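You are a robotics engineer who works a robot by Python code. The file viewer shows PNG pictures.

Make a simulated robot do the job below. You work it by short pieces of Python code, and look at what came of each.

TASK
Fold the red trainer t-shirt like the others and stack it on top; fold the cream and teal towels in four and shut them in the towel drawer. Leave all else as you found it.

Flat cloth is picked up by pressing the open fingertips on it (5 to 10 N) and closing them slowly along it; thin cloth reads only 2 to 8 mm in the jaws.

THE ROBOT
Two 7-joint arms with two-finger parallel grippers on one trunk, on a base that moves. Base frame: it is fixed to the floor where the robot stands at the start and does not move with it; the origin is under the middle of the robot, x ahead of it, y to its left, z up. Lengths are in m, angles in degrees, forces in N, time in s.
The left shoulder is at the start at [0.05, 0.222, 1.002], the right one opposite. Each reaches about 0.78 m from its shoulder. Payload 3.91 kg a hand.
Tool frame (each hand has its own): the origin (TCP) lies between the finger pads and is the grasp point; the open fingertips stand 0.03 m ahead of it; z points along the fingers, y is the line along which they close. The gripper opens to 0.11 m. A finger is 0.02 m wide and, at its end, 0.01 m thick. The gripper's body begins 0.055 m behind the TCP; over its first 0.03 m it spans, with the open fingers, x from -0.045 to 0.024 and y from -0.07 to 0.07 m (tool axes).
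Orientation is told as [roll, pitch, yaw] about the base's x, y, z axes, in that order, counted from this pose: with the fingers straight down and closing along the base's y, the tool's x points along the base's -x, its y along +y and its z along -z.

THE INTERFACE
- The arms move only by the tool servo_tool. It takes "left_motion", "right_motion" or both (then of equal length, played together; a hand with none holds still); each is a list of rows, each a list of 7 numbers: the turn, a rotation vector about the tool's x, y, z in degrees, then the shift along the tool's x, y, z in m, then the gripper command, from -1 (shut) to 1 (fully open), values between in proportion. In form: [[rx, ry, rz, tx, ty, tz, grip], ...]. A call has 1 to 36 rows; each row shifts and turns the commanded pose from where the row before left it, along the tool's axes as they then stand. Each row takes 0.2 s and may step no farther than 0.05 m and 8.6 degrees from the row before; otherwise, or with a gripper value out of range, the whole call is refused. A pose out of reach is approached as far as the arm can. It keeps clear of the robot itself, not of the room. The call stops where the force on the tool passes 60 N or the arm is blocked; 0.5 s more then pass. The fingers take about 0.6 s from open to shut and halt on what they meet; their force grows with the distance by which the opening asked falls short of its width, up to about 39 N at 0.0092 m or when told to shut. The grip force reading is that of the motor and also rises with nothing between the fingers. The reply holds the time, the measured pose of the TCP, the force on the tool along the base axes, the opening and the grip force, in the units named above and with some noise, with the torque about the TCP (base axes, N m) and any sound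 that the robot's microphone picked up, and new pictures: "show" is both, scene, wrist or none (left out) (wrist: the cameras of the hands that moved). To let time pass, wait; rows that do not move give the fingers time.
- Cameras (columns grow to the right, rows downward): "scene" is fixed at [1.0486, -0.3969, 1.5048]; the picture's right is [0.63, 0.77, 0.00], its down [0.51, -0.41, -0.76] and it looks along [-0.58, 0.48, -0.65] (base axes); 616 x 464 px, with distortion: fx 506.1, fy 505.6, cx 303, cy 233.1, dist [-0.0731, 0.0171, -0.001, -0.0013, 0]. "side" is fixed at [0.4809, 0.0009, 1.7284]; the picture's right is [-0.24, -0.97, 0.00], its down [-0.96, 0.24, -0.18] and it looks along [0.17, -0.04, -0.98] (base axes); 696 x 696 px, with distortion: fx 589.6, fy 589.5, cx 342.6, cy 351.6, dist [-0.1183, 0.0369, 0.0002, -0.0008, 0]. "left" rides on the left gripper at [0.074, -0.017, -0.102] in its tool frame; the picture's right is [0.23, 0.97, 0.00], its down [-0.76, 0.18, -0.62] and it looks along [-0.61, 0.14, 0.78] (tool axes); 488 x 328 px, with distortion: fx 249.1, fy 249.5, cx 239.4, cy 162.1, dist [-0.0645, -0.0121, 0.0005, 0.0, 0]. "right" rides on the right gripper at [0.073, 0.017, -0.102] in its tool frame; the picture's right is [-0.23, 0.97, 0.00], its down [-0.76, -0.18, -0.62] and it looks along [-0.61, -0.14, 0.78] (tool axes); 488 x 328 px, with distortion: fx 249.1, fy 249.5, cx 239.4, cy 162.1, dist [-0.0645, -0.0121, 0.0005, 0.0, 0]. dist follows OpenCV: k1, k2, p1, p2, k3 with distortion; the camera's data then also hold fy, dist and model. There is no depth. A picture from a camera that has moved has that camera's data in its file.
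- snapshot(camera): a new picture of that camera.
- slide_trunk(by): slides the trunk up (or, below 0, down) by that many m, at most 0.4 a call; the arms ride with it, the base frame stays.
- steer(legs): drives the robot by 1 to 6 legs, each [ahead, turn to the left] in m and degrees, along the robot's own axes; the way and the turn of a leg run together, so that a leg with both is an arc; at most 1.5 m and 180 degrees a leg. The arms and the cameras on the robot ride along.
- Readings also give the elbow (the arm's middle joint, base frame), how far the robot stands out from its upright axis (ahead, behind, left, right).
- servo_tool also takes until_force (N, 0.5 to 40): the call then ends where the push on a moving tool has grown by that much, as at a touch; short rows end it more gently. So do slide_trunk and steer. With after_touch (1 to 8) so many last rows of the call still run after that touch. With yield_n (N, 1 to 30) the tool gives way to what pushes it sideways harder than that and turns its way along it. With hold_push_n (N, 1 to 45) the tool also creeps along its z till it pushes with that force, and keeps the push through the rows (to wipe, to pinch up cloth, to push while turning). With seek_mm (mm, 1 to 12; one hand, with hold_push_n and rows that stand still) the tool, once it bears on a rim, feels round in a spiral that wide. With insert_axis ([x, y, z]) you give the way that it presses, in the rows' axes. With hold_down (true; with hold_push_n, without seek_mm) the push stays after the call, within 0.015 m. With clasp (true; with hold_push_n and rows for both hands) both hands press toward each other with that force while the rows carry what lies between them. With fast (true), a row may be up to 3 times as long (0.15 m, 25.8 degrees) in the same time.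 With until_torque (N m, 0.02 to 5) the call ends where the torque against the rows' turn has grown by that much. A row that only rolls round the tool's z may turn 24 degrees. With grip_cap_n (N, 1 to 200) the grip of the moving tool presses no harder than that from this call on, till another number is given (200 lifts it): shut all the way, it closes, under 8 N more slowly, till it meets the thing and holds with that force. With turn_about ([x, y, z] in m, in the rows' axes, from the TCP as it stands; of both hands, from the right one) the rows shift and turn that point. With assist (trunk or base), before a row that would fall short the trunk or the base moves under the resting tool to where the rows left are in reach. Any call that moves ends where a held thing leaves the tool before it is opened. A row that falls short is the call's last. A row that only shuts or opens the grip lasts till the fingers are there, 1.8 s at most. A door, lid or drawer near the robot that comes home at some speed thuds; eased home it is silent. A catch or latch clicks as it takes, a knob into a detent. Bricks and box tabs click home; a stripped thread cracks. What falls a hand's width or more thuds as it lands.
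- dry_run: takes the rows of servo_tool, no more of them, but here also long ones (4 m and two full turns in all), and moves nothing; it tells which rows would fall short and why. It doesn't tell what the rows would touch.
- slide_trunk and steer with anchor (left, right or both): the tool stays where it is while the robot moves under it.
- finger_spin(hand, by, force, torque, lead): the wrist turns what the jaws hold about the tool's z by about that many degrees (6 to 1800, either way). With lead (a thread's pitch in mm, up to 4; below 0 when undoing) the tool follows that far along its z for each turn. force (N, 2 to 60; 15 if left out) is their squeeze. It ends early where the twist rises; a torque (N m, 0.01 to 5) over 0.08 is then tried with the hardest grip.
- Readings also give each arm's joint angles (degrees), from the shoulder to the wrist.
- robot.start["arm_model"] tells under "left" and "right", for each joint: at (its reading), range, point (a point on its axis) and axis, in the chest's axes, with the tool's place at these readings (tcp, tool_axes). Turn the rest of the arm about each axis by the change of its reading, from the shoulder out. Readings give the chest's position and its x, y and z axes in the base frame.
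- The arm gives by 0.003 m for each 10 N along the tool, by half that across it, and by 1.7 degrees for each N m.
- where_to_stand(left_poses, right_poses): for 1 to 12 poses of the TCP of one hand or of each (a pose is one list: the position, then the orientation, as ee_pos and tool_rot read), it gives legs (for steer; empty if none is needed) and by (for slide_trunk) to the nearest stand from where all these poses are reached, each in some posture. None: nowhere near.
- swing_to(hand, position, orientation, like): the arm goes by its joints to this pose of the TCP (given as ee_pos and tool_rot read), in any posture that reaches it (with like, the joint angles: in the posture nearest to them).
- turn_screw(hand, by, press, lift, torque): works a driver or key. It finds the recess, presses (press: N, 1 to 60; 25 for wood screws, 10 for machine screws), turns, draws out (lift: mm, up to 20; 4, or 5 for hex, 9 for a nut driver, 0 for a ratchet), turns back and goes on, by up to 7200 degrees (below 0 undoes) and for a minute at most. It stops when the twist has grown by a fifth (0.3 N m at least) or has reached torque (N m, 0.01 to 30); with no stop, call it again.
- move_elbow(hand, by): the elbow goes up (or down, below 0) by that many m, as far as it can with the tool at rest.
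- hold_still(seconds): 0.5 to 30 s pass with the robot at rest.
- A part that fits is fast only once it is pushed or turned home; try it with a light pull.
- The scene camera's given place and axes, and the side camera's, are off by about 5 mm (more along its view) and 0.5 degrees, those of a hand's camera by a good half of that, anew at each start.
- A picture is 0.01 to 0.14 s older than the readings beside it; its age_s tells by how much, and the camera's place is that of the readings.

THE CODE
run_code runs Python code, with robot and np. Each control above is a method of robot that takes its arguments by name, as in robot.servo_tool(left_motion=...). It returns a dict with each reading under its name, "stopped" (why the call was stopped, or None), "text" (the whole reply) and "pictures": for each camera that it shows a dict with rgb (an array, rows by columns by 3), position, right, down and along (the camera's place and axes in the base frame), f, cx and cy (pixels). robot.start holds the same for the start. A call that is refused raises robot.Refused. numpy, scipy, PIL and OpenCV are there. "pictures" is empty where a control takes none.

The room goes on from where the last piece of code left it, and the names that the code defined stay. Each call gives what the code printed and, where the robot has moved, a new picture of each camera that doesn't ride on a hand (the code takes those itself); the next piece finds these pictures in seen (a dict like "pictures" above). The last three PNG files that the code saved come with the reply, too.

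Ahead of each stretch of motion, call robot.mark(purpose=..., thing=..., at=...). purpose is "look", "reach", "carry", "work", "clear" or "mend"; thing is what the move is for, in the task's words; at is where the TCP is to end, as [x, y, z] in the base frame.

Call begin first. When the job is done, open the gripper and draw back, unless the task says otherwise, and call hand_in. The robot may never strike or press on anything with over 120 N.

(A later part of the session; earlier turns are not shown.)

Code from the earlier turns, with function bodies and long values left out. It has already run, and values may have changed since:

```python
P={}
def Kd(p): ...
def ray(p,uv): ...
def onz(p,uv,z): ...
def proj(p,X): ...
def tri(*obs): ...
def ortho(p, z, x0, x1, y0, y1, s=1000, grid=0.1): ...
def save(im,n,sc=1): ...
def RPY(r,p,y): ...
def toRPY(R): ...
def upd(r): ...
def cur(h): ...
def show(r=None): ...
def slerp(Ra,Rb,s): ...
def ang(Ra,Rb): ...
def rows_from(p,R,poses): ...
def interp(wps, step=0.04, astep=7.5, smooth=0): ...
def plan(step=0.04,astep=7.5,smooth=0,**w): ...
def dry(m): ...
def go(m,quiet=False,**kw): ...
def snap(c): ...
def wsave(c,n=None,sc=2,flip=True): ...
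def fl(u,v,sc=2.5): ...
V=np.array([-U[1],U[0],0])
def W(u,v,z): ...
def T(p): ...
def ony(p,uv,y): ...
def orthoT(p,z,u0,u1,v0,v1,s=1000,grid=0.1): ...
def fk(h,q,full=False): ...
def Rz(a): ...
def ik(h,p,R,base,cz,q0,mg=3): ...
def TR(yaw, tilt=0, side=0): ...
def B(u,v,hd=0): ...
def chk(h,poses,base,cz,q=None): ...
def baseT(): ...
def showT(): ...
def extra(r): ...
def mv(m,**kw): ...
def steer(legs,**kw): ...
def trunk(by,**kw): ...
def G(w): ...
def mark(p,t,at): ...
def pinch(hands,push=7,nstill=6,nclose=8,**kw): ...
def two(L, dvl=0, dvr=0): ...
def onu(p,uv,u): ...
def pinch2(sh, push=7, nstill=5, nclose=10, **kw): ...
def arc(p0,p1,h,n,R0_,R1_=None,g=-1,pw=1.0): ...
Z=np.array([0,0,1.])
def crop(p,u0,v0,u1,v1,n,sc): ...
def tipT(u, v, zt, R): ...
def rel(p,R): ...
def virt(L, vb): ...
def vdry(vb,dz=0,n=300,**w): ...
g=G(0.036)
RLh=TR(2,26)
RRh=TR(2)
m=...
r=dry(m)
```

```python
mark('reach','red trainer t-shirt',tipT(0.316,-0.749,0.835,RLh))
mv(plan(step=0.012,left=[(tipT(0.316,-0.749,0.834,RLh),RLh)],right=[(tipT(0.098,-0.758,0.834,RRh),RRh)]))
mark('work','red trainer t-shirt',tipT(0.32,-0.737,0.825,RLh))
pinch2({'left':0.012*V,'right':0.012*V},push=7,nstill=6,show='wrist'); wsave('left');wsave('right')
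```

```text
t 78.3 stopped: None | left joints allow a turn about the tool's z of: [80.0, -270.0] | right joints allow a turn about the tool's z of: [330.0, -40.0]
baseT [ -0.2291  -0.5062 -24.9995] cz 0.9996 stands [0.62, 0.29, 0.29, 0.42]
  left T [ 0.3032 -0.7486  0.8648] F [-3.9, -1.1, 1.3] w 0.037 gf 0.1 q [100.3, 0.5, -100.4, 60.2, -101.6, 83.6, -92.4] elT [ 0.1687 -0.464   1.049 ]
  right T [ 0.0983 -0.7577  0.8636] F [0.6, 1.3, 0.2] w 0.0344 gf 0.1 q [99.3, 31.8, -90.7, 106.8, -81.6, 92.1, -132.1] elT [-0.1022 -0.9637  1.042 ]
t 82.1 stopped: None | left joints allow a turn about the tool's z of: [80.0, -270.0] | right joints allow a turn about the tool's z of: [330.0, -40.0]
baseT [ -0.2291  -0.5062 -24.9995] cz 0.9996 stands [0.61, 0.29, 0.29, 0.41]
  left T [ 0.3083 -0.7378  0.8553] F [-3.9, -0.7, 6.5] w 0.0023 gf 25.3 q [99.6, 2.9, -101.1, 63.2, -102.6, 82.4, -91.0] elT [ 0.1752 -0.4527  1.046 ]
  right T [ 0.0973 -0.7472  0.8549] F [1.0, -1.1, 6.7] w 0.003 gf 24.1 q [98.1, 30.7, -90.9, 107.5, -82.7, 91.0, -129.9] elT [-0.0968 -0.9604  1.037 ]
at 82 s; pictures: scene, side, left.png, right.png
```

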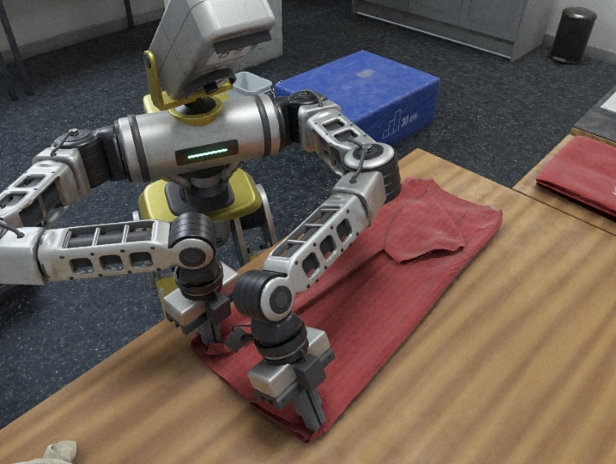

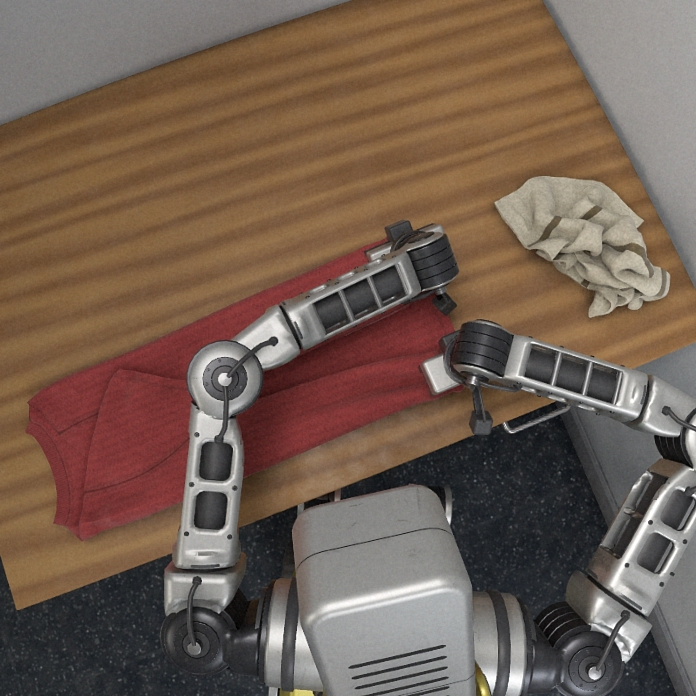

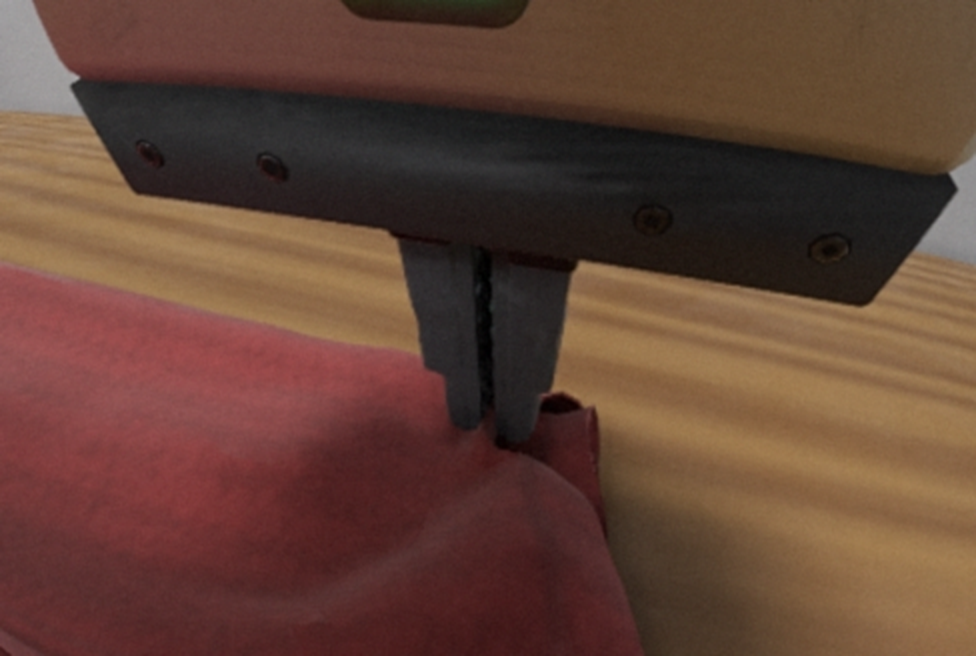

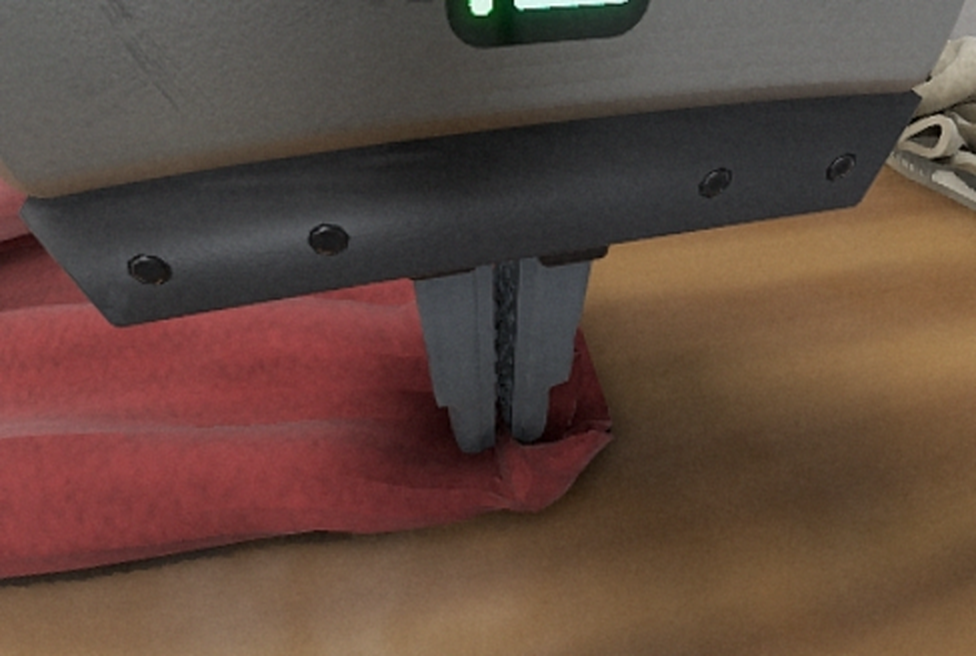

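```python
def tip(h): 
    p,R=cur(h); return p+0.03*R[:,2]
def tp(u,v,z,R): return W(u,v,z)-0.03*R[:,2]
print(T(tip('left')),T(tip('right')))
RLa=TR(2,30,4); RRa=TR(2,8,4)
m=plan(step=0.02,astep=8,smooth=1,left=[(tp(0.322,-0.738,0.87,RLh),RLh),(tp(0.322,-0.77,0.98,RLa),RLa)],right=[(tp(0.097,-0.747,0.87,RRh),RRh),(tp(0.097,-0.778,0.98,RRa),RRa)])
r=dry(m)
if 'every row is in reach' in r['text']:
    mark('work','red trainer t-shirt',tp(0.322,-0.77,0.98,RLa))
    mv(m,show='wrist'); wsave('left');wsave('right')
```

```text
[ 0.3215 -0.738   0.8283] [ 0.0974 -0.7473  0.8249]
every row is in reach
t 84.5 stopped: None | left joints allow a turn about the tool's z of: [60.0, -280.0] | right joints allow a turn about the tool's z of: [140.0, -30.0]
baseT [ -0.2291  -0.5062 -24.9995] cz 1.0006 stands [0.63, 0.29, 0.29, 0.45]
  left T [ 0.3088 -0.7715  1.0022] F [-4.7, -0.5, -2.0] w 0.0023 gf 25.2 q [111.6, -15.3, -97.2, 30.0, -97.8, 94.5, -112.2] elT [ 0.1069 -0.5239  1.102 ]
  right T [ 0.0937 -0.7784  1.0071] F [0.6, 0.4, -1.1] w 0.003 gf 24.9 q [110.9, 36.3, -78.7, 101.4, -70.7, 100.6, -137.3] elT [-0.1343 -0.9709  1.094 ]
at 85 s; pictures: scene, side, left.png, right.png
```

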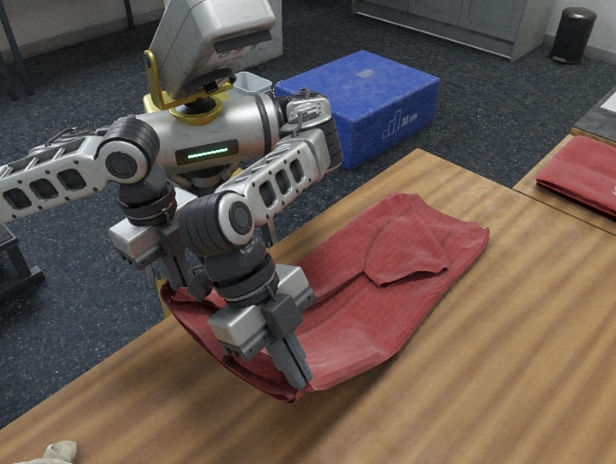

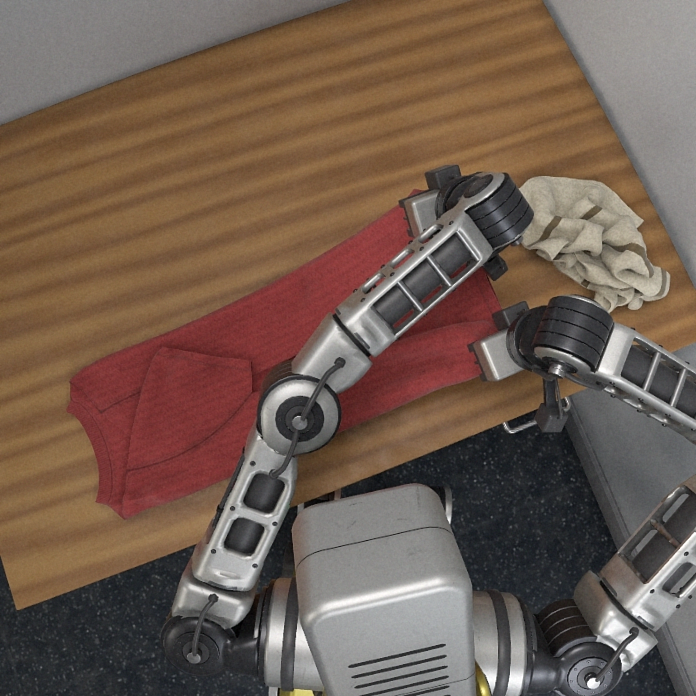

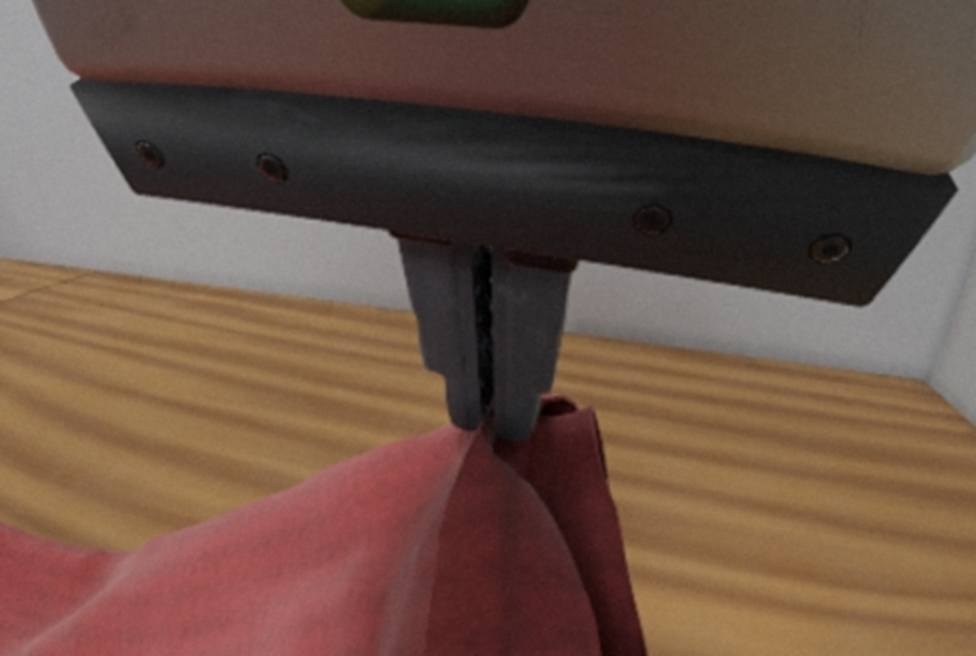

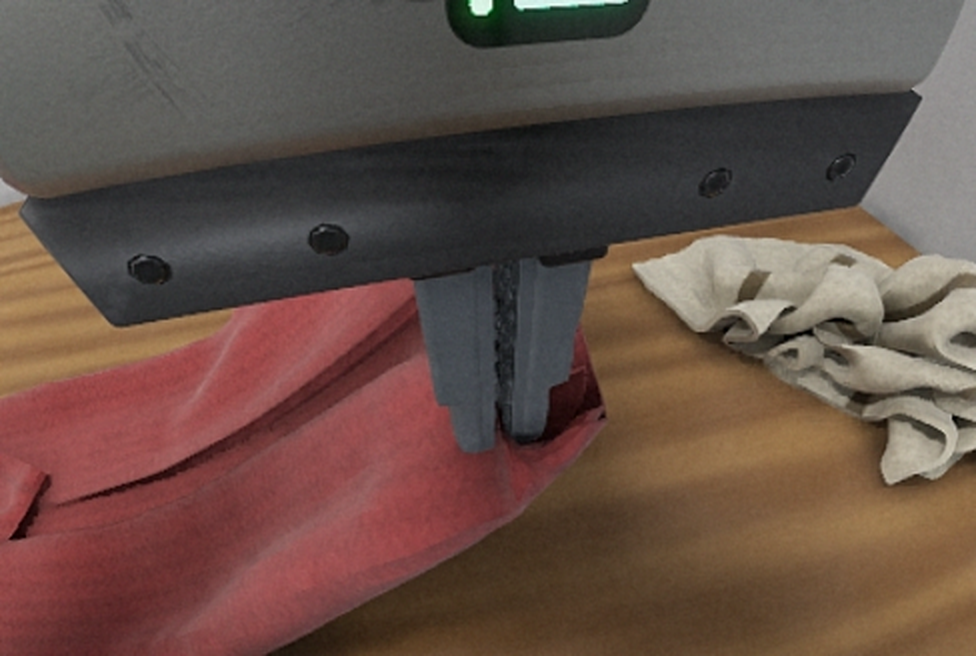

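```python
best=None
for vv,zz,tl,sd in[(-0.78,1.13,35,-10),(-0.77,1.13,35,-5),(-0.76,1.13,35,0),(-0.75,1.13,35,0),(-0.74,1.13,35,0)]:
    RLa=TR(2,tl,sd); RRa=TR(2,22,sd)
    m=plan(step=0.025,astep=8,left=[(tp(0.322,vv,zz,RLa),RLa)],right=[(tp(0.097,vv-0.008,zz,RRa),RRa)])
    r=dry(m)
    if 'every row is in reach' in r['text']: best=m;break
if best:
    print(vv)
    mark('work','red trainer t-shirt',tp(0.322,vv,zz,RLa))
    mv(m,show='wrist'); wsave('left')
    b=snap('side'); save(orthoT(b,0.828,-0.05,0.5,-1.0,0.0,s=1400,grid=0.05),'o1.png')
    a=snap('scene'); save(orthoT(a,0.828,-0.05,0.5,-1.0,0.0,s=1400,grid=0.05),'o2.png')
```

```text
left hand would fall short: row 5, 6, 7 (row 5: the arm would meet the robot's body; short by 0.006 m and 1.0 degrees; the last pose is in reach with the trunk moved by 0.15 m; with assist the robot looks for a place from which the rows are in reach)
left hand would fall short: row 5, 6, 7 (row 5: the arm would meet the robot's body; short by 0.019 m and 1.0 degrees; the last pose is in reach with the trunk moved by 0.15 m; with assist the robot looks for a place from which the rows are in reach)
left hand would fall short: row 4, 5, 6, 7 (row 4: the arm would meet the robot's body; short by 0.015 m and 1.0 degrees; the last pose is in reach with the trunk moved by 0.05 m; with assist the robot looks for a place from which the rows are in reach)
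left hand would fall short: row 5, 6, 7 (row 5: the arm would meet the robot's body; short by 0.014 m and 1.0 degrees; the last pose is in reach with the trunk moved by 0.15 m; with assist the robot looks for a place from which the rows are in reach)
left hand would fall short: row 7 (row 7: the arm is stretched; short by 0.023 m and 1.0 degrees; the last pose is in reach with the trunk moved by 0.15 m; with assist the robot looks for a place from which the rows are in reach)
at 87 s; pictures: scene, side
```

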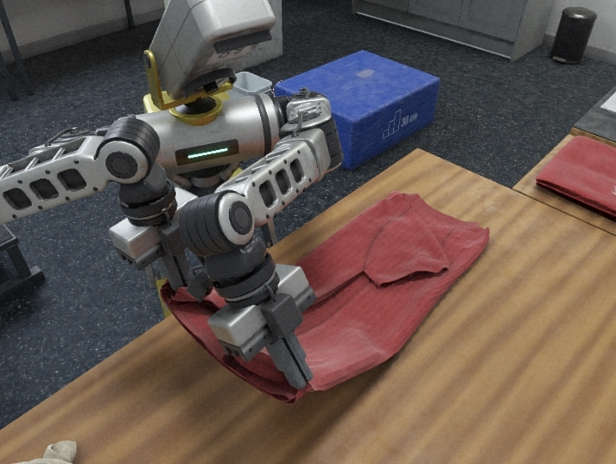

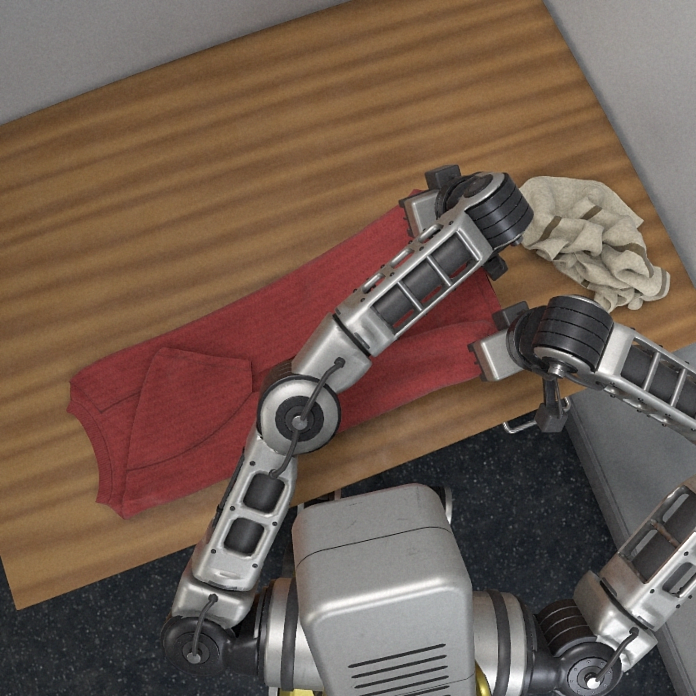

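```python
mark('work','red trainer t-shirt',cur('left')[0]+0.15*Z)
trunk(0.15)
b=snap('side'); save(orthoT(b,0.828,-0.05,0.5,-1.0,0.0,s=1400,grid=0.05),'o1.png')
a=snap('scene'); save(orthoT(a,0.828,-0.05,0.5,-1.0,0.0,s=1400,grid=0.05),'o2.png')
```

```text
t 89.2 stopped: None | 
baseT [ -0.229   -0.5062 -24.9995] cz 1.1493 stands [0.63, 0.29, 0.29, 0.45]
  left T [ 0.3087 -0.7716  1.1508] F [-3.6, 1.2, 0.3] w 0.0023 gf 25.4 q [111.6, -15.3, -97.5, 30.1, -97.6, 94.4, -112.1] elT [ 0.1069 -0.5239  1.251 ]
  right T [ 0.0935 -0.7789  1.1563] F [1.4, 0.8, 1.1] w 0.003 gf 24.3 q [111.3, 36.3, -79.1, 101.4, -70.4, 100.5, -137.4] elT [-0.1353 -0.9707  1.244 ]
at 90 s; pictures: scene, side, o1.png, o2.png
```

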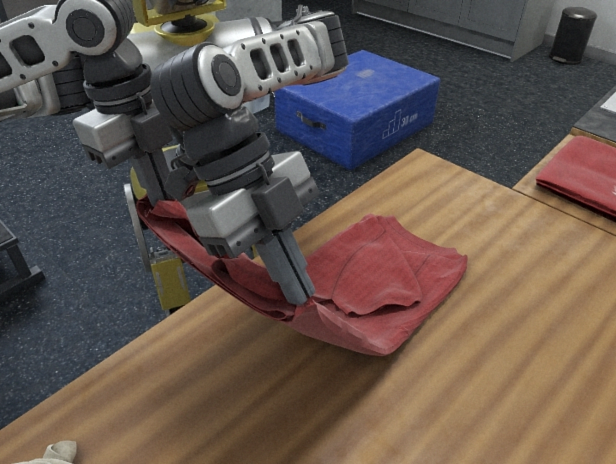

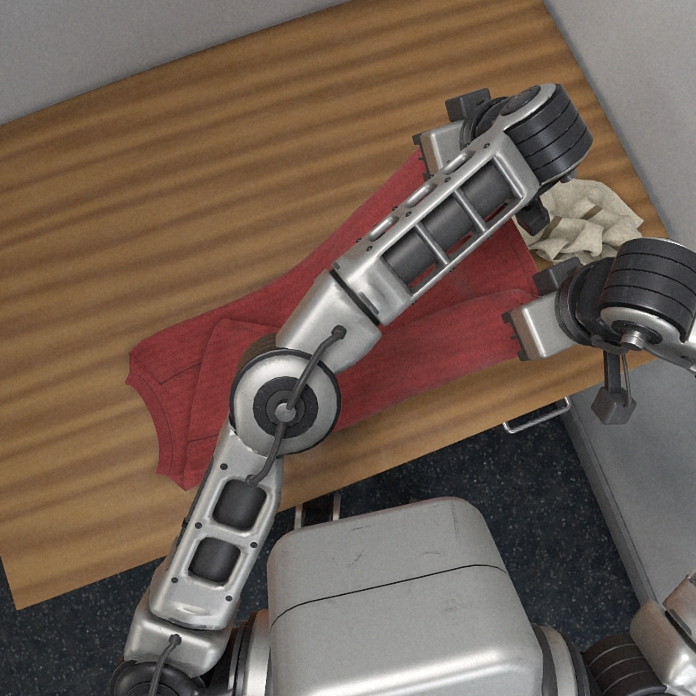

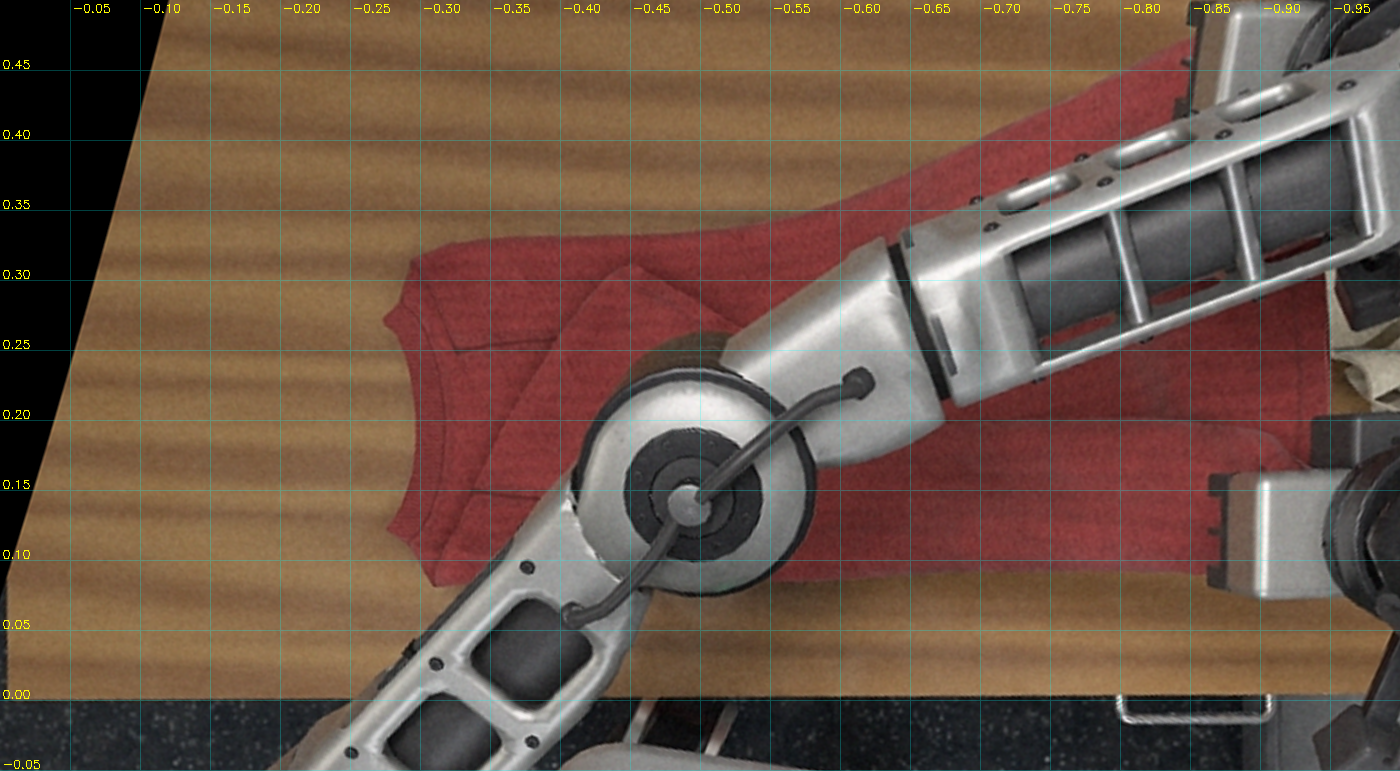

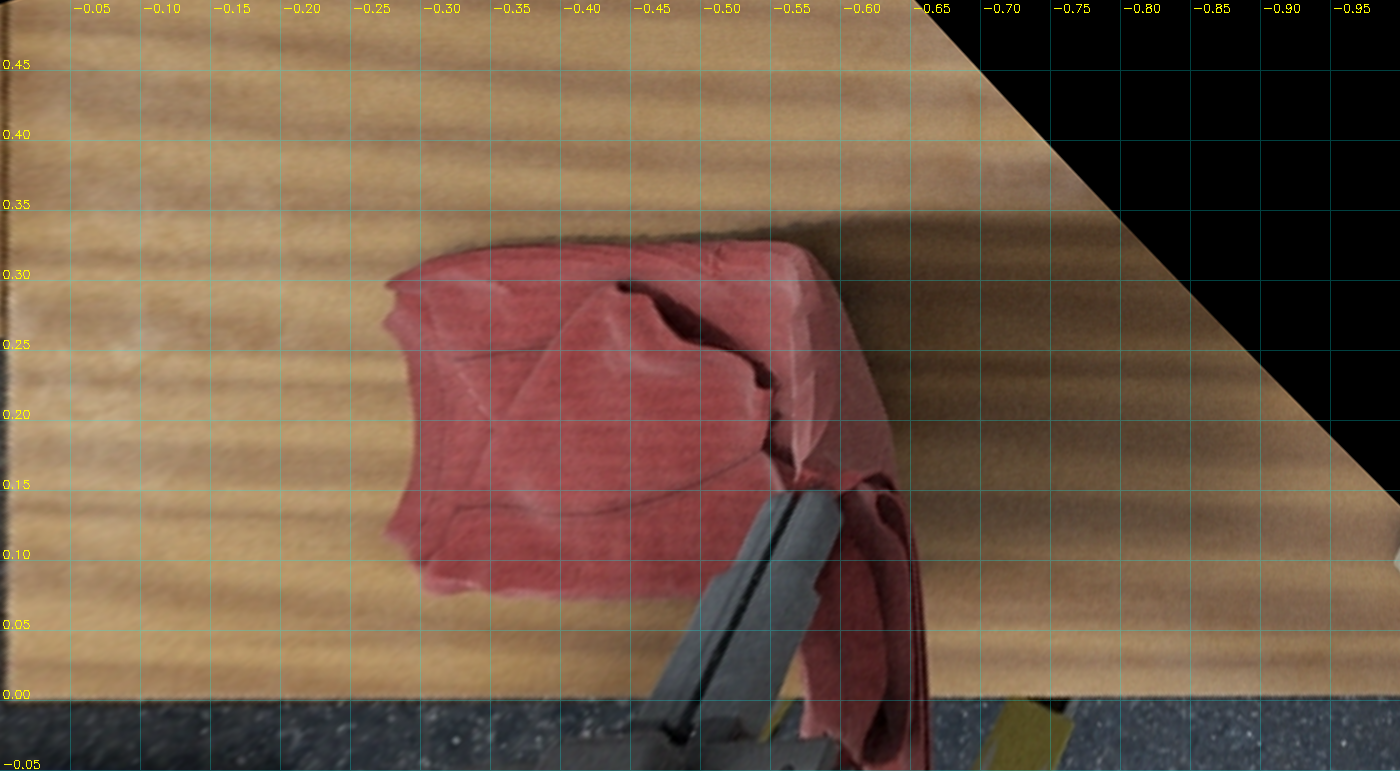

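```python
path=[(-0.69,1.125,30,10,8),(-0.61,1.105,28,12,12),(-0.52,1.055,22,10,18),(-0.44,0.985,16,6,25),(-0.375,0.915,12,3,32),(-0.338,0.856,10,0,35)]
left=[(tp(0.320,v,z,TR(0,tl,sd)),TR(0,tl,sd)) for v,z,tl,tr_,sd in path]
right=[(tp(0.097,v-0.004,z,TR(0,tr_,sd+3)),TR(0,tr_,sd+3)) for v,z,tl,tr_,sd in path]
m=plan(step=0.025,astep=8,smooth=1,left=left,right=right); print(len(m['left_motion']))
r=dry(m)
if 'every row is in reach' in r['text']:
    mark('work','red trainer t-shirt',left[-1][0])
    mv(m,show='wrist'); wsave('left');wsave('right')
    a=snap('scene'); save(orthoT(a,0.835,-0.05,0.5,-1.0,0.0,s=1400,grid=0.05),'o2.png')
```

```text
25
every row is in reach
t 95.2 stopped: None | left joints allow a turn about the tool's z of: [70.0, -290.0] | right joints allow a turn about the tool's z of: [280.0, -60.0]
baseT [ -0.2291  -0.5062 -24.9995] cz 1.1494 stands [0.5, 0.29, 0.51, 0.29]
  left T [ 0.3151 -0.3555  0.881 ] F [-1.5, -1.1, -0.1] w 0.0023 gf 25.4 q [97.6, 48.1, -122.7, 98.3, -107.9, 93.6, -105.5] elT [ 0.1893 -0.2227  1.167 ]
  right T [ 0.0972 -0.3605  0.8812] F [-0.5, 0.0, 0.5] w 0.003 gf 25.1 q [74.6, -16.1, -99.9, 82.5, -91.8, 46.2, -109.9] elT [ 0.0087 -0.7496  1.072 ]
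at 95 s; pictures: scene, side, left.png, right.png, o2.png
```

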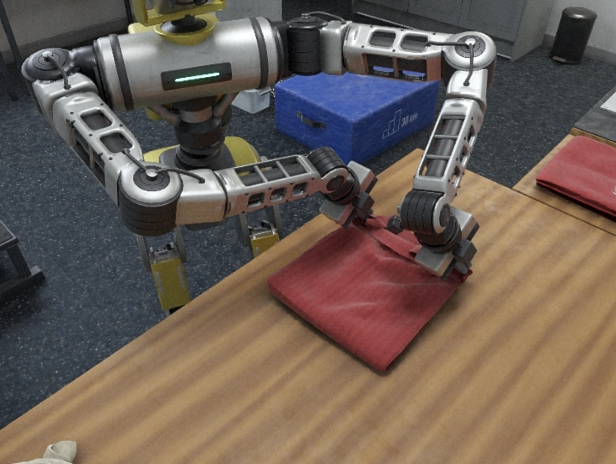

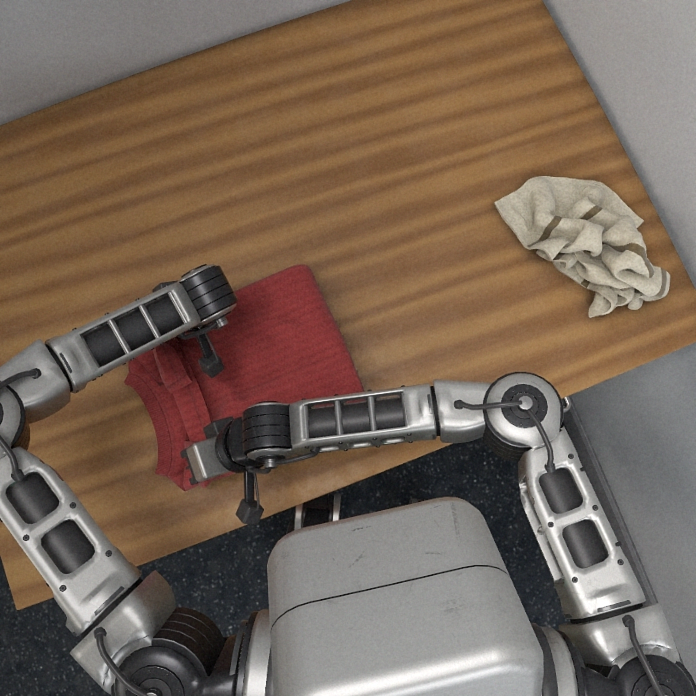

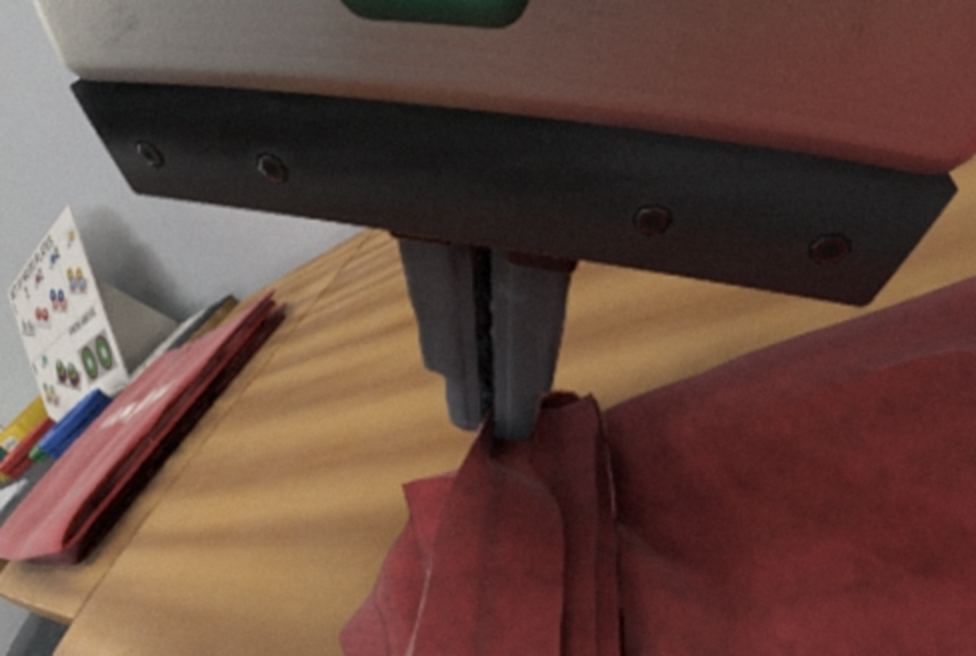

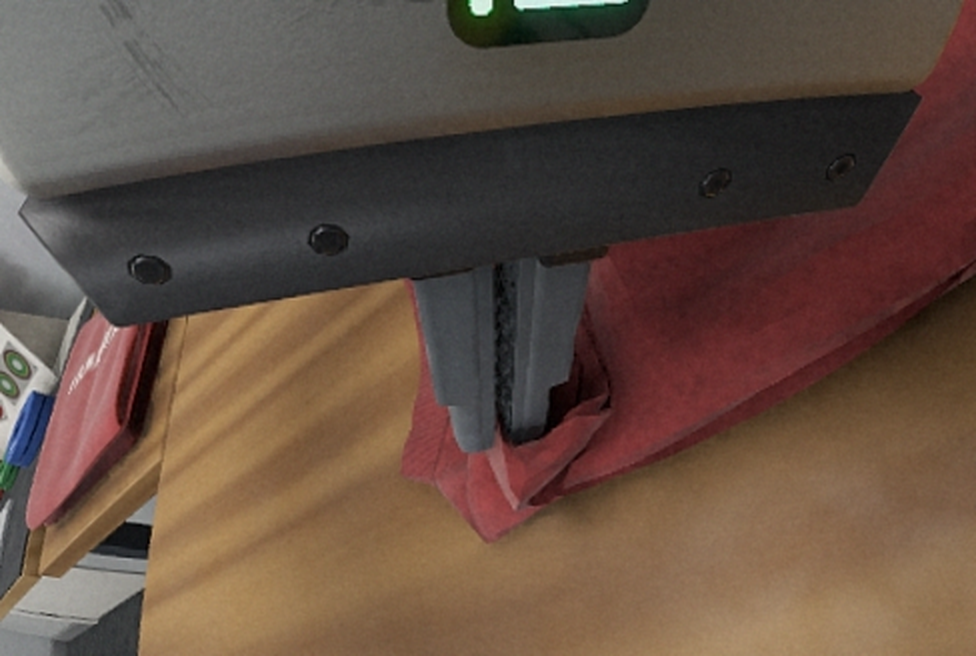

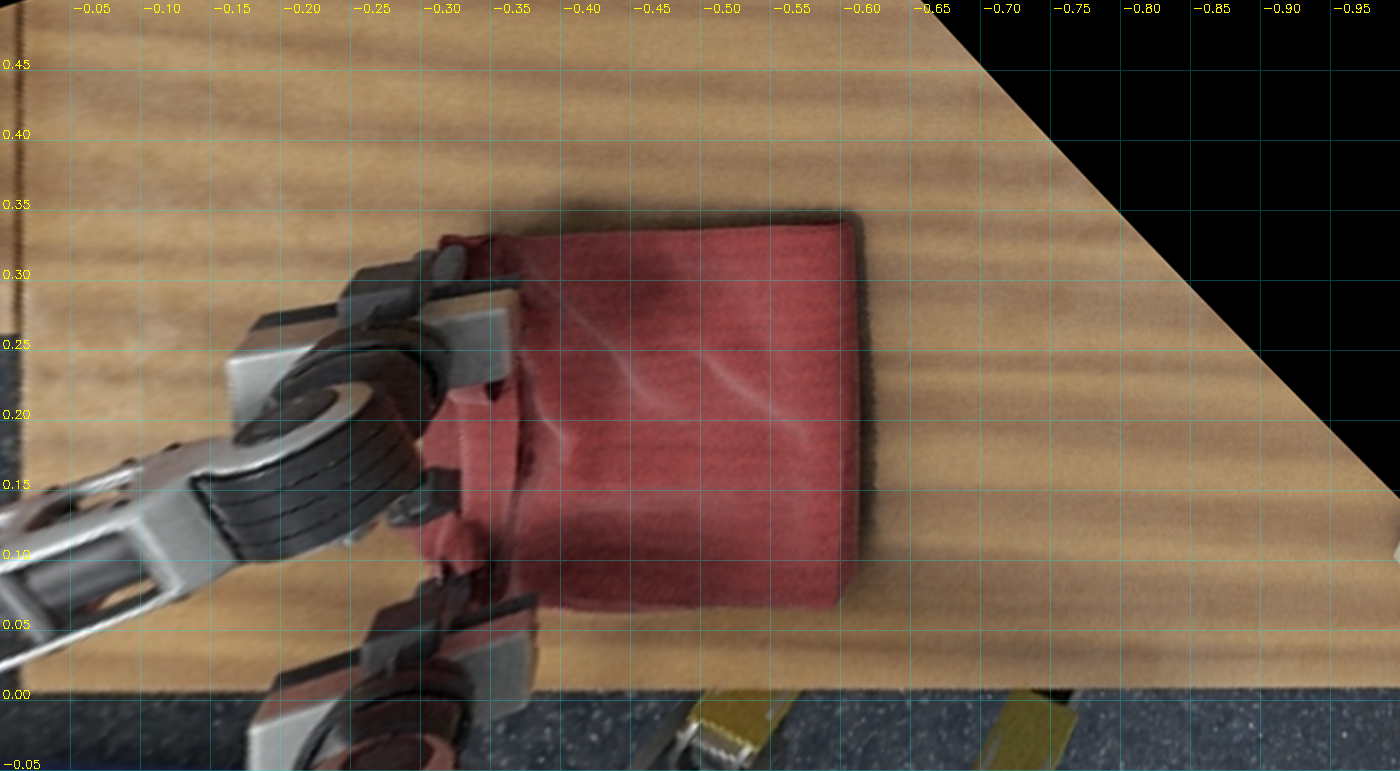

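```python
pl,Rl=cur('left');pr,Rr_=cur('right')
g=G(0.036)
def rel(p,R): return [(p+0.004*V+0.003*Z,R,G(0.015)),(p+0.010*V+0.009*Z,R,G(0.028)),(p+0.012*V+0.035*Z,R,g),(p+0.065*Z,R,g)]
RLb=TR(0,12,25);RRb=TR(0,0,25)
m=plan(step=0.04,astep=8,left=rel(pl,Rl)+[(tp(0.30,-0.46,0.92,RLb),RLb,g)],right=rel(pr,Rr_)+[(tp(0.11,-0.47,0.92,RRb),RRb,g)])
r=dry(m)
if 'every row is in reach' in r['text']:
    mark('clear','red trainer t-shirt',tp(0.30,-0.46,0.92,RLb))
    mv(m,show='wrist'); wsave('left');wsave('right')
    a=snap('scene'); save(orthoT(a,0.84,-0.05,0.5,-1.0,0.0,s=1400,grid=0.05),'o2.png')
```

```text
every row is in reach
t 97.3 stopped: None | left joints allow a turn about the tool's z of: [70.0, -270.0] | right joints allow a turn about the tool's z of: [330.0, -60.0]
baseT [ -0.2291  -0.5062 -24.9995] cz 1.1503 stands [0.51, 0.29, 0.46, 0.29]
  left T [ 0.2939 -0.4727  0.9465] F [-2.0, 0.7, 0.0] w 0.0361 gf 0.0 q [101.9, 36.9, -112.7, 98.0, -97.3, 96.9, -98.6] elT [ 0.2014 -0.2796  1.194 ]
  right T [ 0.1102 -0.4822  0.9471] F [0.8, 1.0, -0.1] w 0.0359 gf 0.1 q [87.8, -1.1, -93.7, 95.6, -83.9, 62.9, -110.3] elT [ 0.002  -0.8293  1.137 ]
at 97 s; pictures: scene, side, left.png, right.png, o2.png
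```

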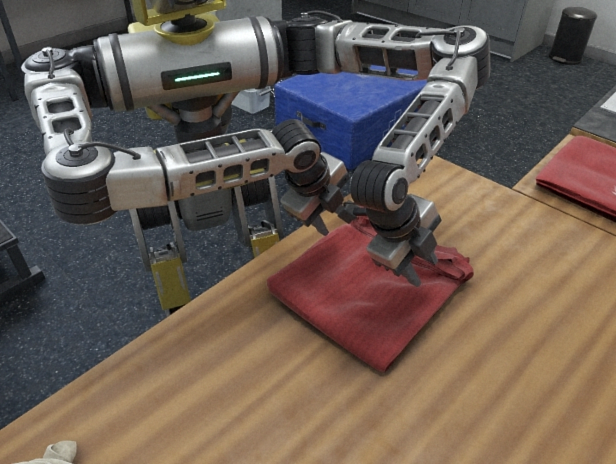

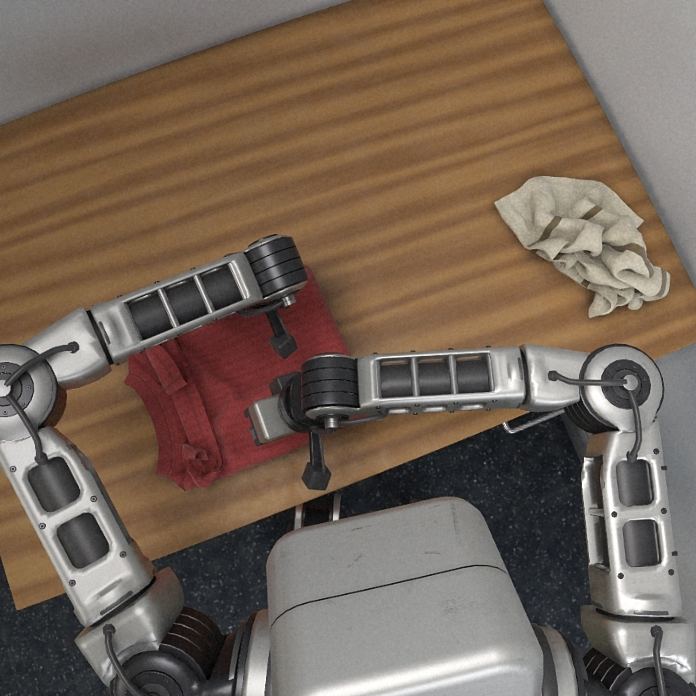

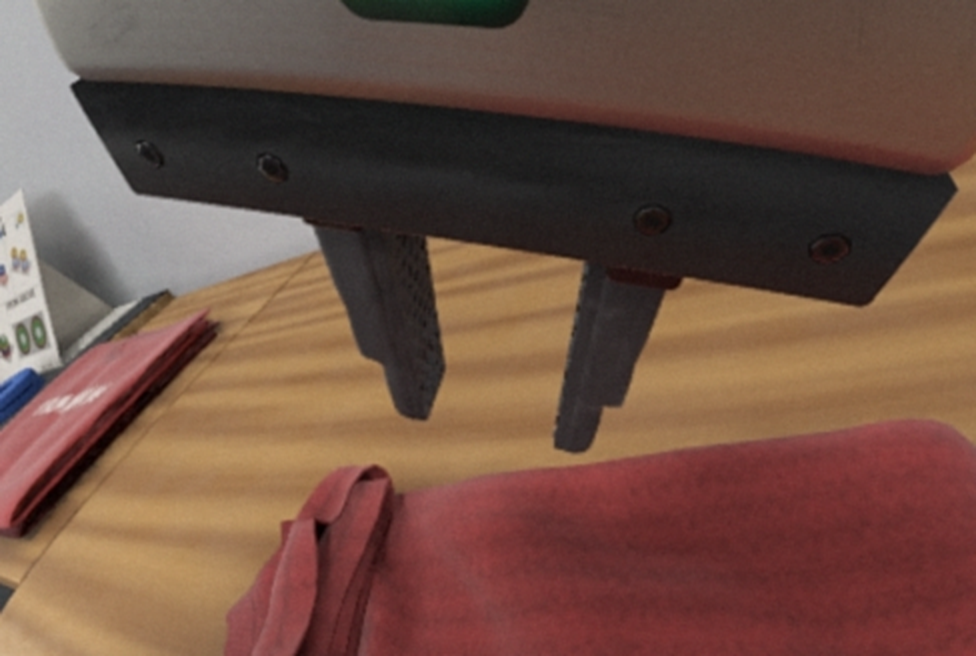

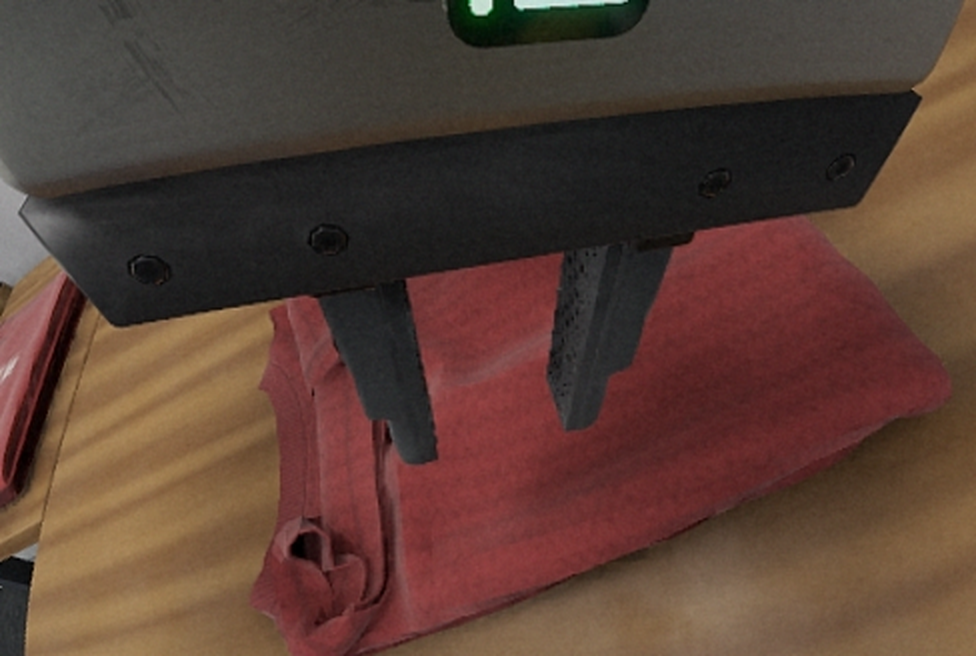

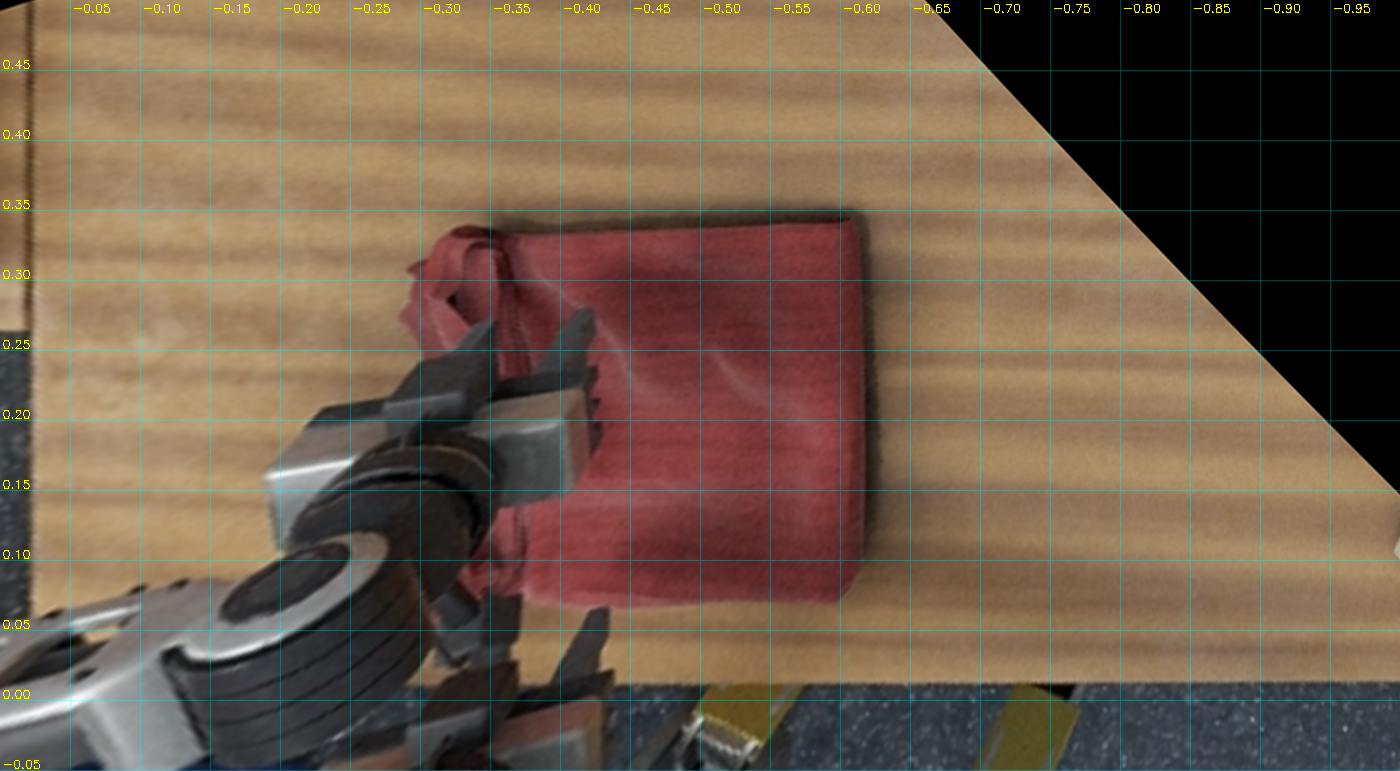

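```python
a=snap('scene');b=snap('side')
crop(b,110,320,270,500,'z1.png',5); crop(a,400,225,490,300,'z2.png',9)
X,e=tri((P['left'],fl(372,467,2)),(a,(471,277)));print('far corner top',T(X),e)
X,e=tri((P['left'],fl(397,496,2)),(a,(461,282)));print('far side at hem',T(X),e)
X,e=tri((P['right'],fl(390,560,2)),(b,(221,455)));print('near hem',T(X),e)
X,e=tri((P['right'],fl(318,520,2)),(b,(194,444)));print('near flap',T(X),e)
X,e=tri((P['right'],fl(325,390,2)),(b,(170,392)));print('far flap',T(X),e)
X,e=tri((P['left'],fl(925,421,2)),(a,(384,370)),(b,(306,266)));print('fold far corner',T(X),e)
```

```text
far corner top [ 0.3415 -0.344   0.847 ] [0.0012, 0.0012]
far side at hem [ 0.3308 -0.3579  0.8361] [0.002, 0.002]
near hem [ 0.107  -0.3799  0.8443] [0.0046, 0.0046]
near flap [ 0.135  -0.3488  0.8544] [0.0054, 0.0054]
far flap [ 0.2294 -0.3331  0.8264] [0.0034, 0.0034]
fold far corner [ 0.3439 -0.6     0.8359] [0.0073, 0.0044, 0.003]
at 97 s; pictures: z1.png, z2.png
```

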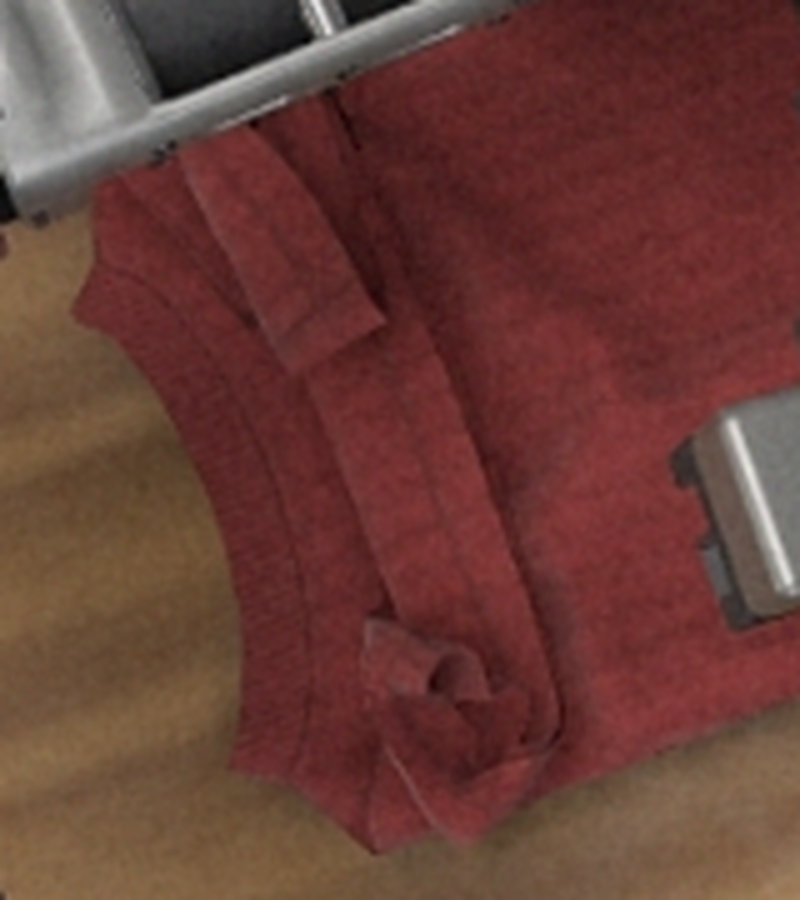

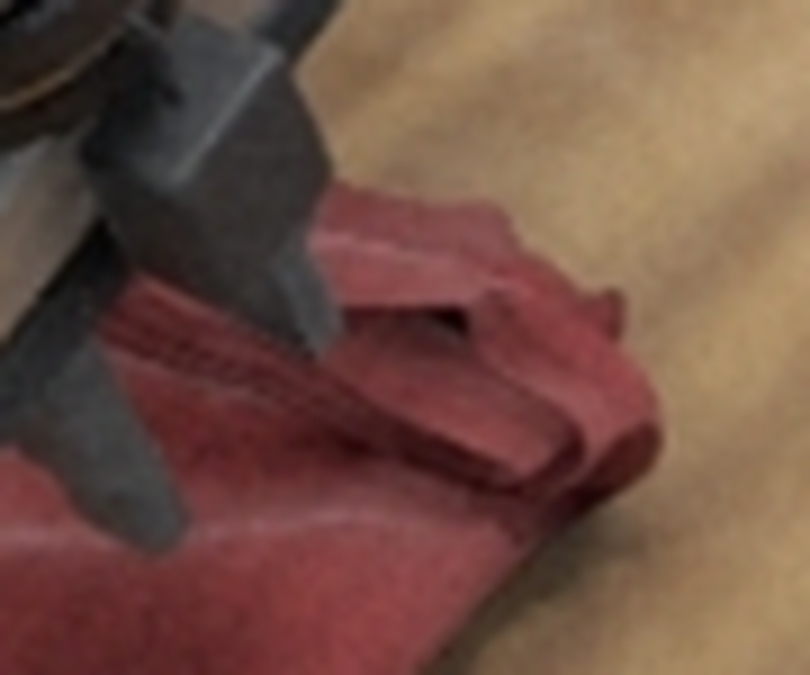

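```python
def tl_(u,v,zt,R,w=0.0):
    low=0.01*abs(R[2,0])+(0.010+w/2)*abs(R[2,1]); return W(u,v,zt+low)-0.03*R[:,2]
for ve in(-0.285,-0.295,-0.305):
    A1=TR(0,8,30);A2=TR(0,8,38);B1=TR(0,0,35);B2=TR(0,0,48)
    left=[(tl_(0.305,-0.42,0.86,A1),A1,-1),(tl_(0.305,-0.40,0.837,A1),A1,-1),(tl_(0.305,-0.34,0.835,A1),A1,-1),(tl_(0.305,ve,0.834,A2),A2,-1),(tl_(0.305,ve,0.875,A2),A2,-1)]
    right=[(tl_(0.115,-0.43,0.86,B1),B1,-1),(tl_(0.115,-0.41,0.838,B1),B1,-1),(tl_(0.115,-0.35,0.836,B2),B2,-1),(tl_(0.115,ve,0.835,B2),B2,-1),(tl_(0.115,ve-0.005,0.875,B2),B2,-1)]
    left.append((tp(0.30,-0.48,0.93,RLb),RLb,g)); right.append((tp(0.11,-0.49,0.93,RRb),RRb,g))
    m=plan(step=0.025,astep=8,left=left,right=right); r=dry(m)
    if 'every row is in reach' in r['text']: break
if 'every row is in reach' in r['text']:
    print(ve)
    mark('mend','red trainer t-shirt',left[-2][0])
    mv(m,show='wrist'); wsave('left');wsave('right')
    b=snap('side'); save(orthoT(b,0.835,-0.05,0.5,-1.0,0.0,s=1400,grid=0.05),'o2.png')
```

```text
every row is in reach
-0.285
t 101.9 stopped: None | left joints allow a turn about the tool's z of: [70.0, -270.0] | right joints allow a turn about the tool's z of: [340.0, -60.0]
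baseT [ -0.2291  -0.5062 -24.9995] cz 1.1505 stands [0.52, 0.29, 0.44, 0.29]
  left T [ 0.2925 -0.4923  0.9573] F [-1.5, -0.7, -1.5] w 0.0359 gf 0.1 q [101.7, 33.9, -110.6, 95.3, -95.9, 98.6, -98.1] elT [ 0.2026 -0.2949  1.196 ]
  right T [ 0.1095 -0.5025  0.9585] F [0.9, 1.6, -0.5] w 0.0359 gf 0.0 q [88.7, 2.5, -92.4, 98.1, -82.9, 64.4, -111.5] elT [-0.0052 -0.8467  1.143 ]
at 102 s; pictures: scene, side, left.png, right.png, o2.png
```

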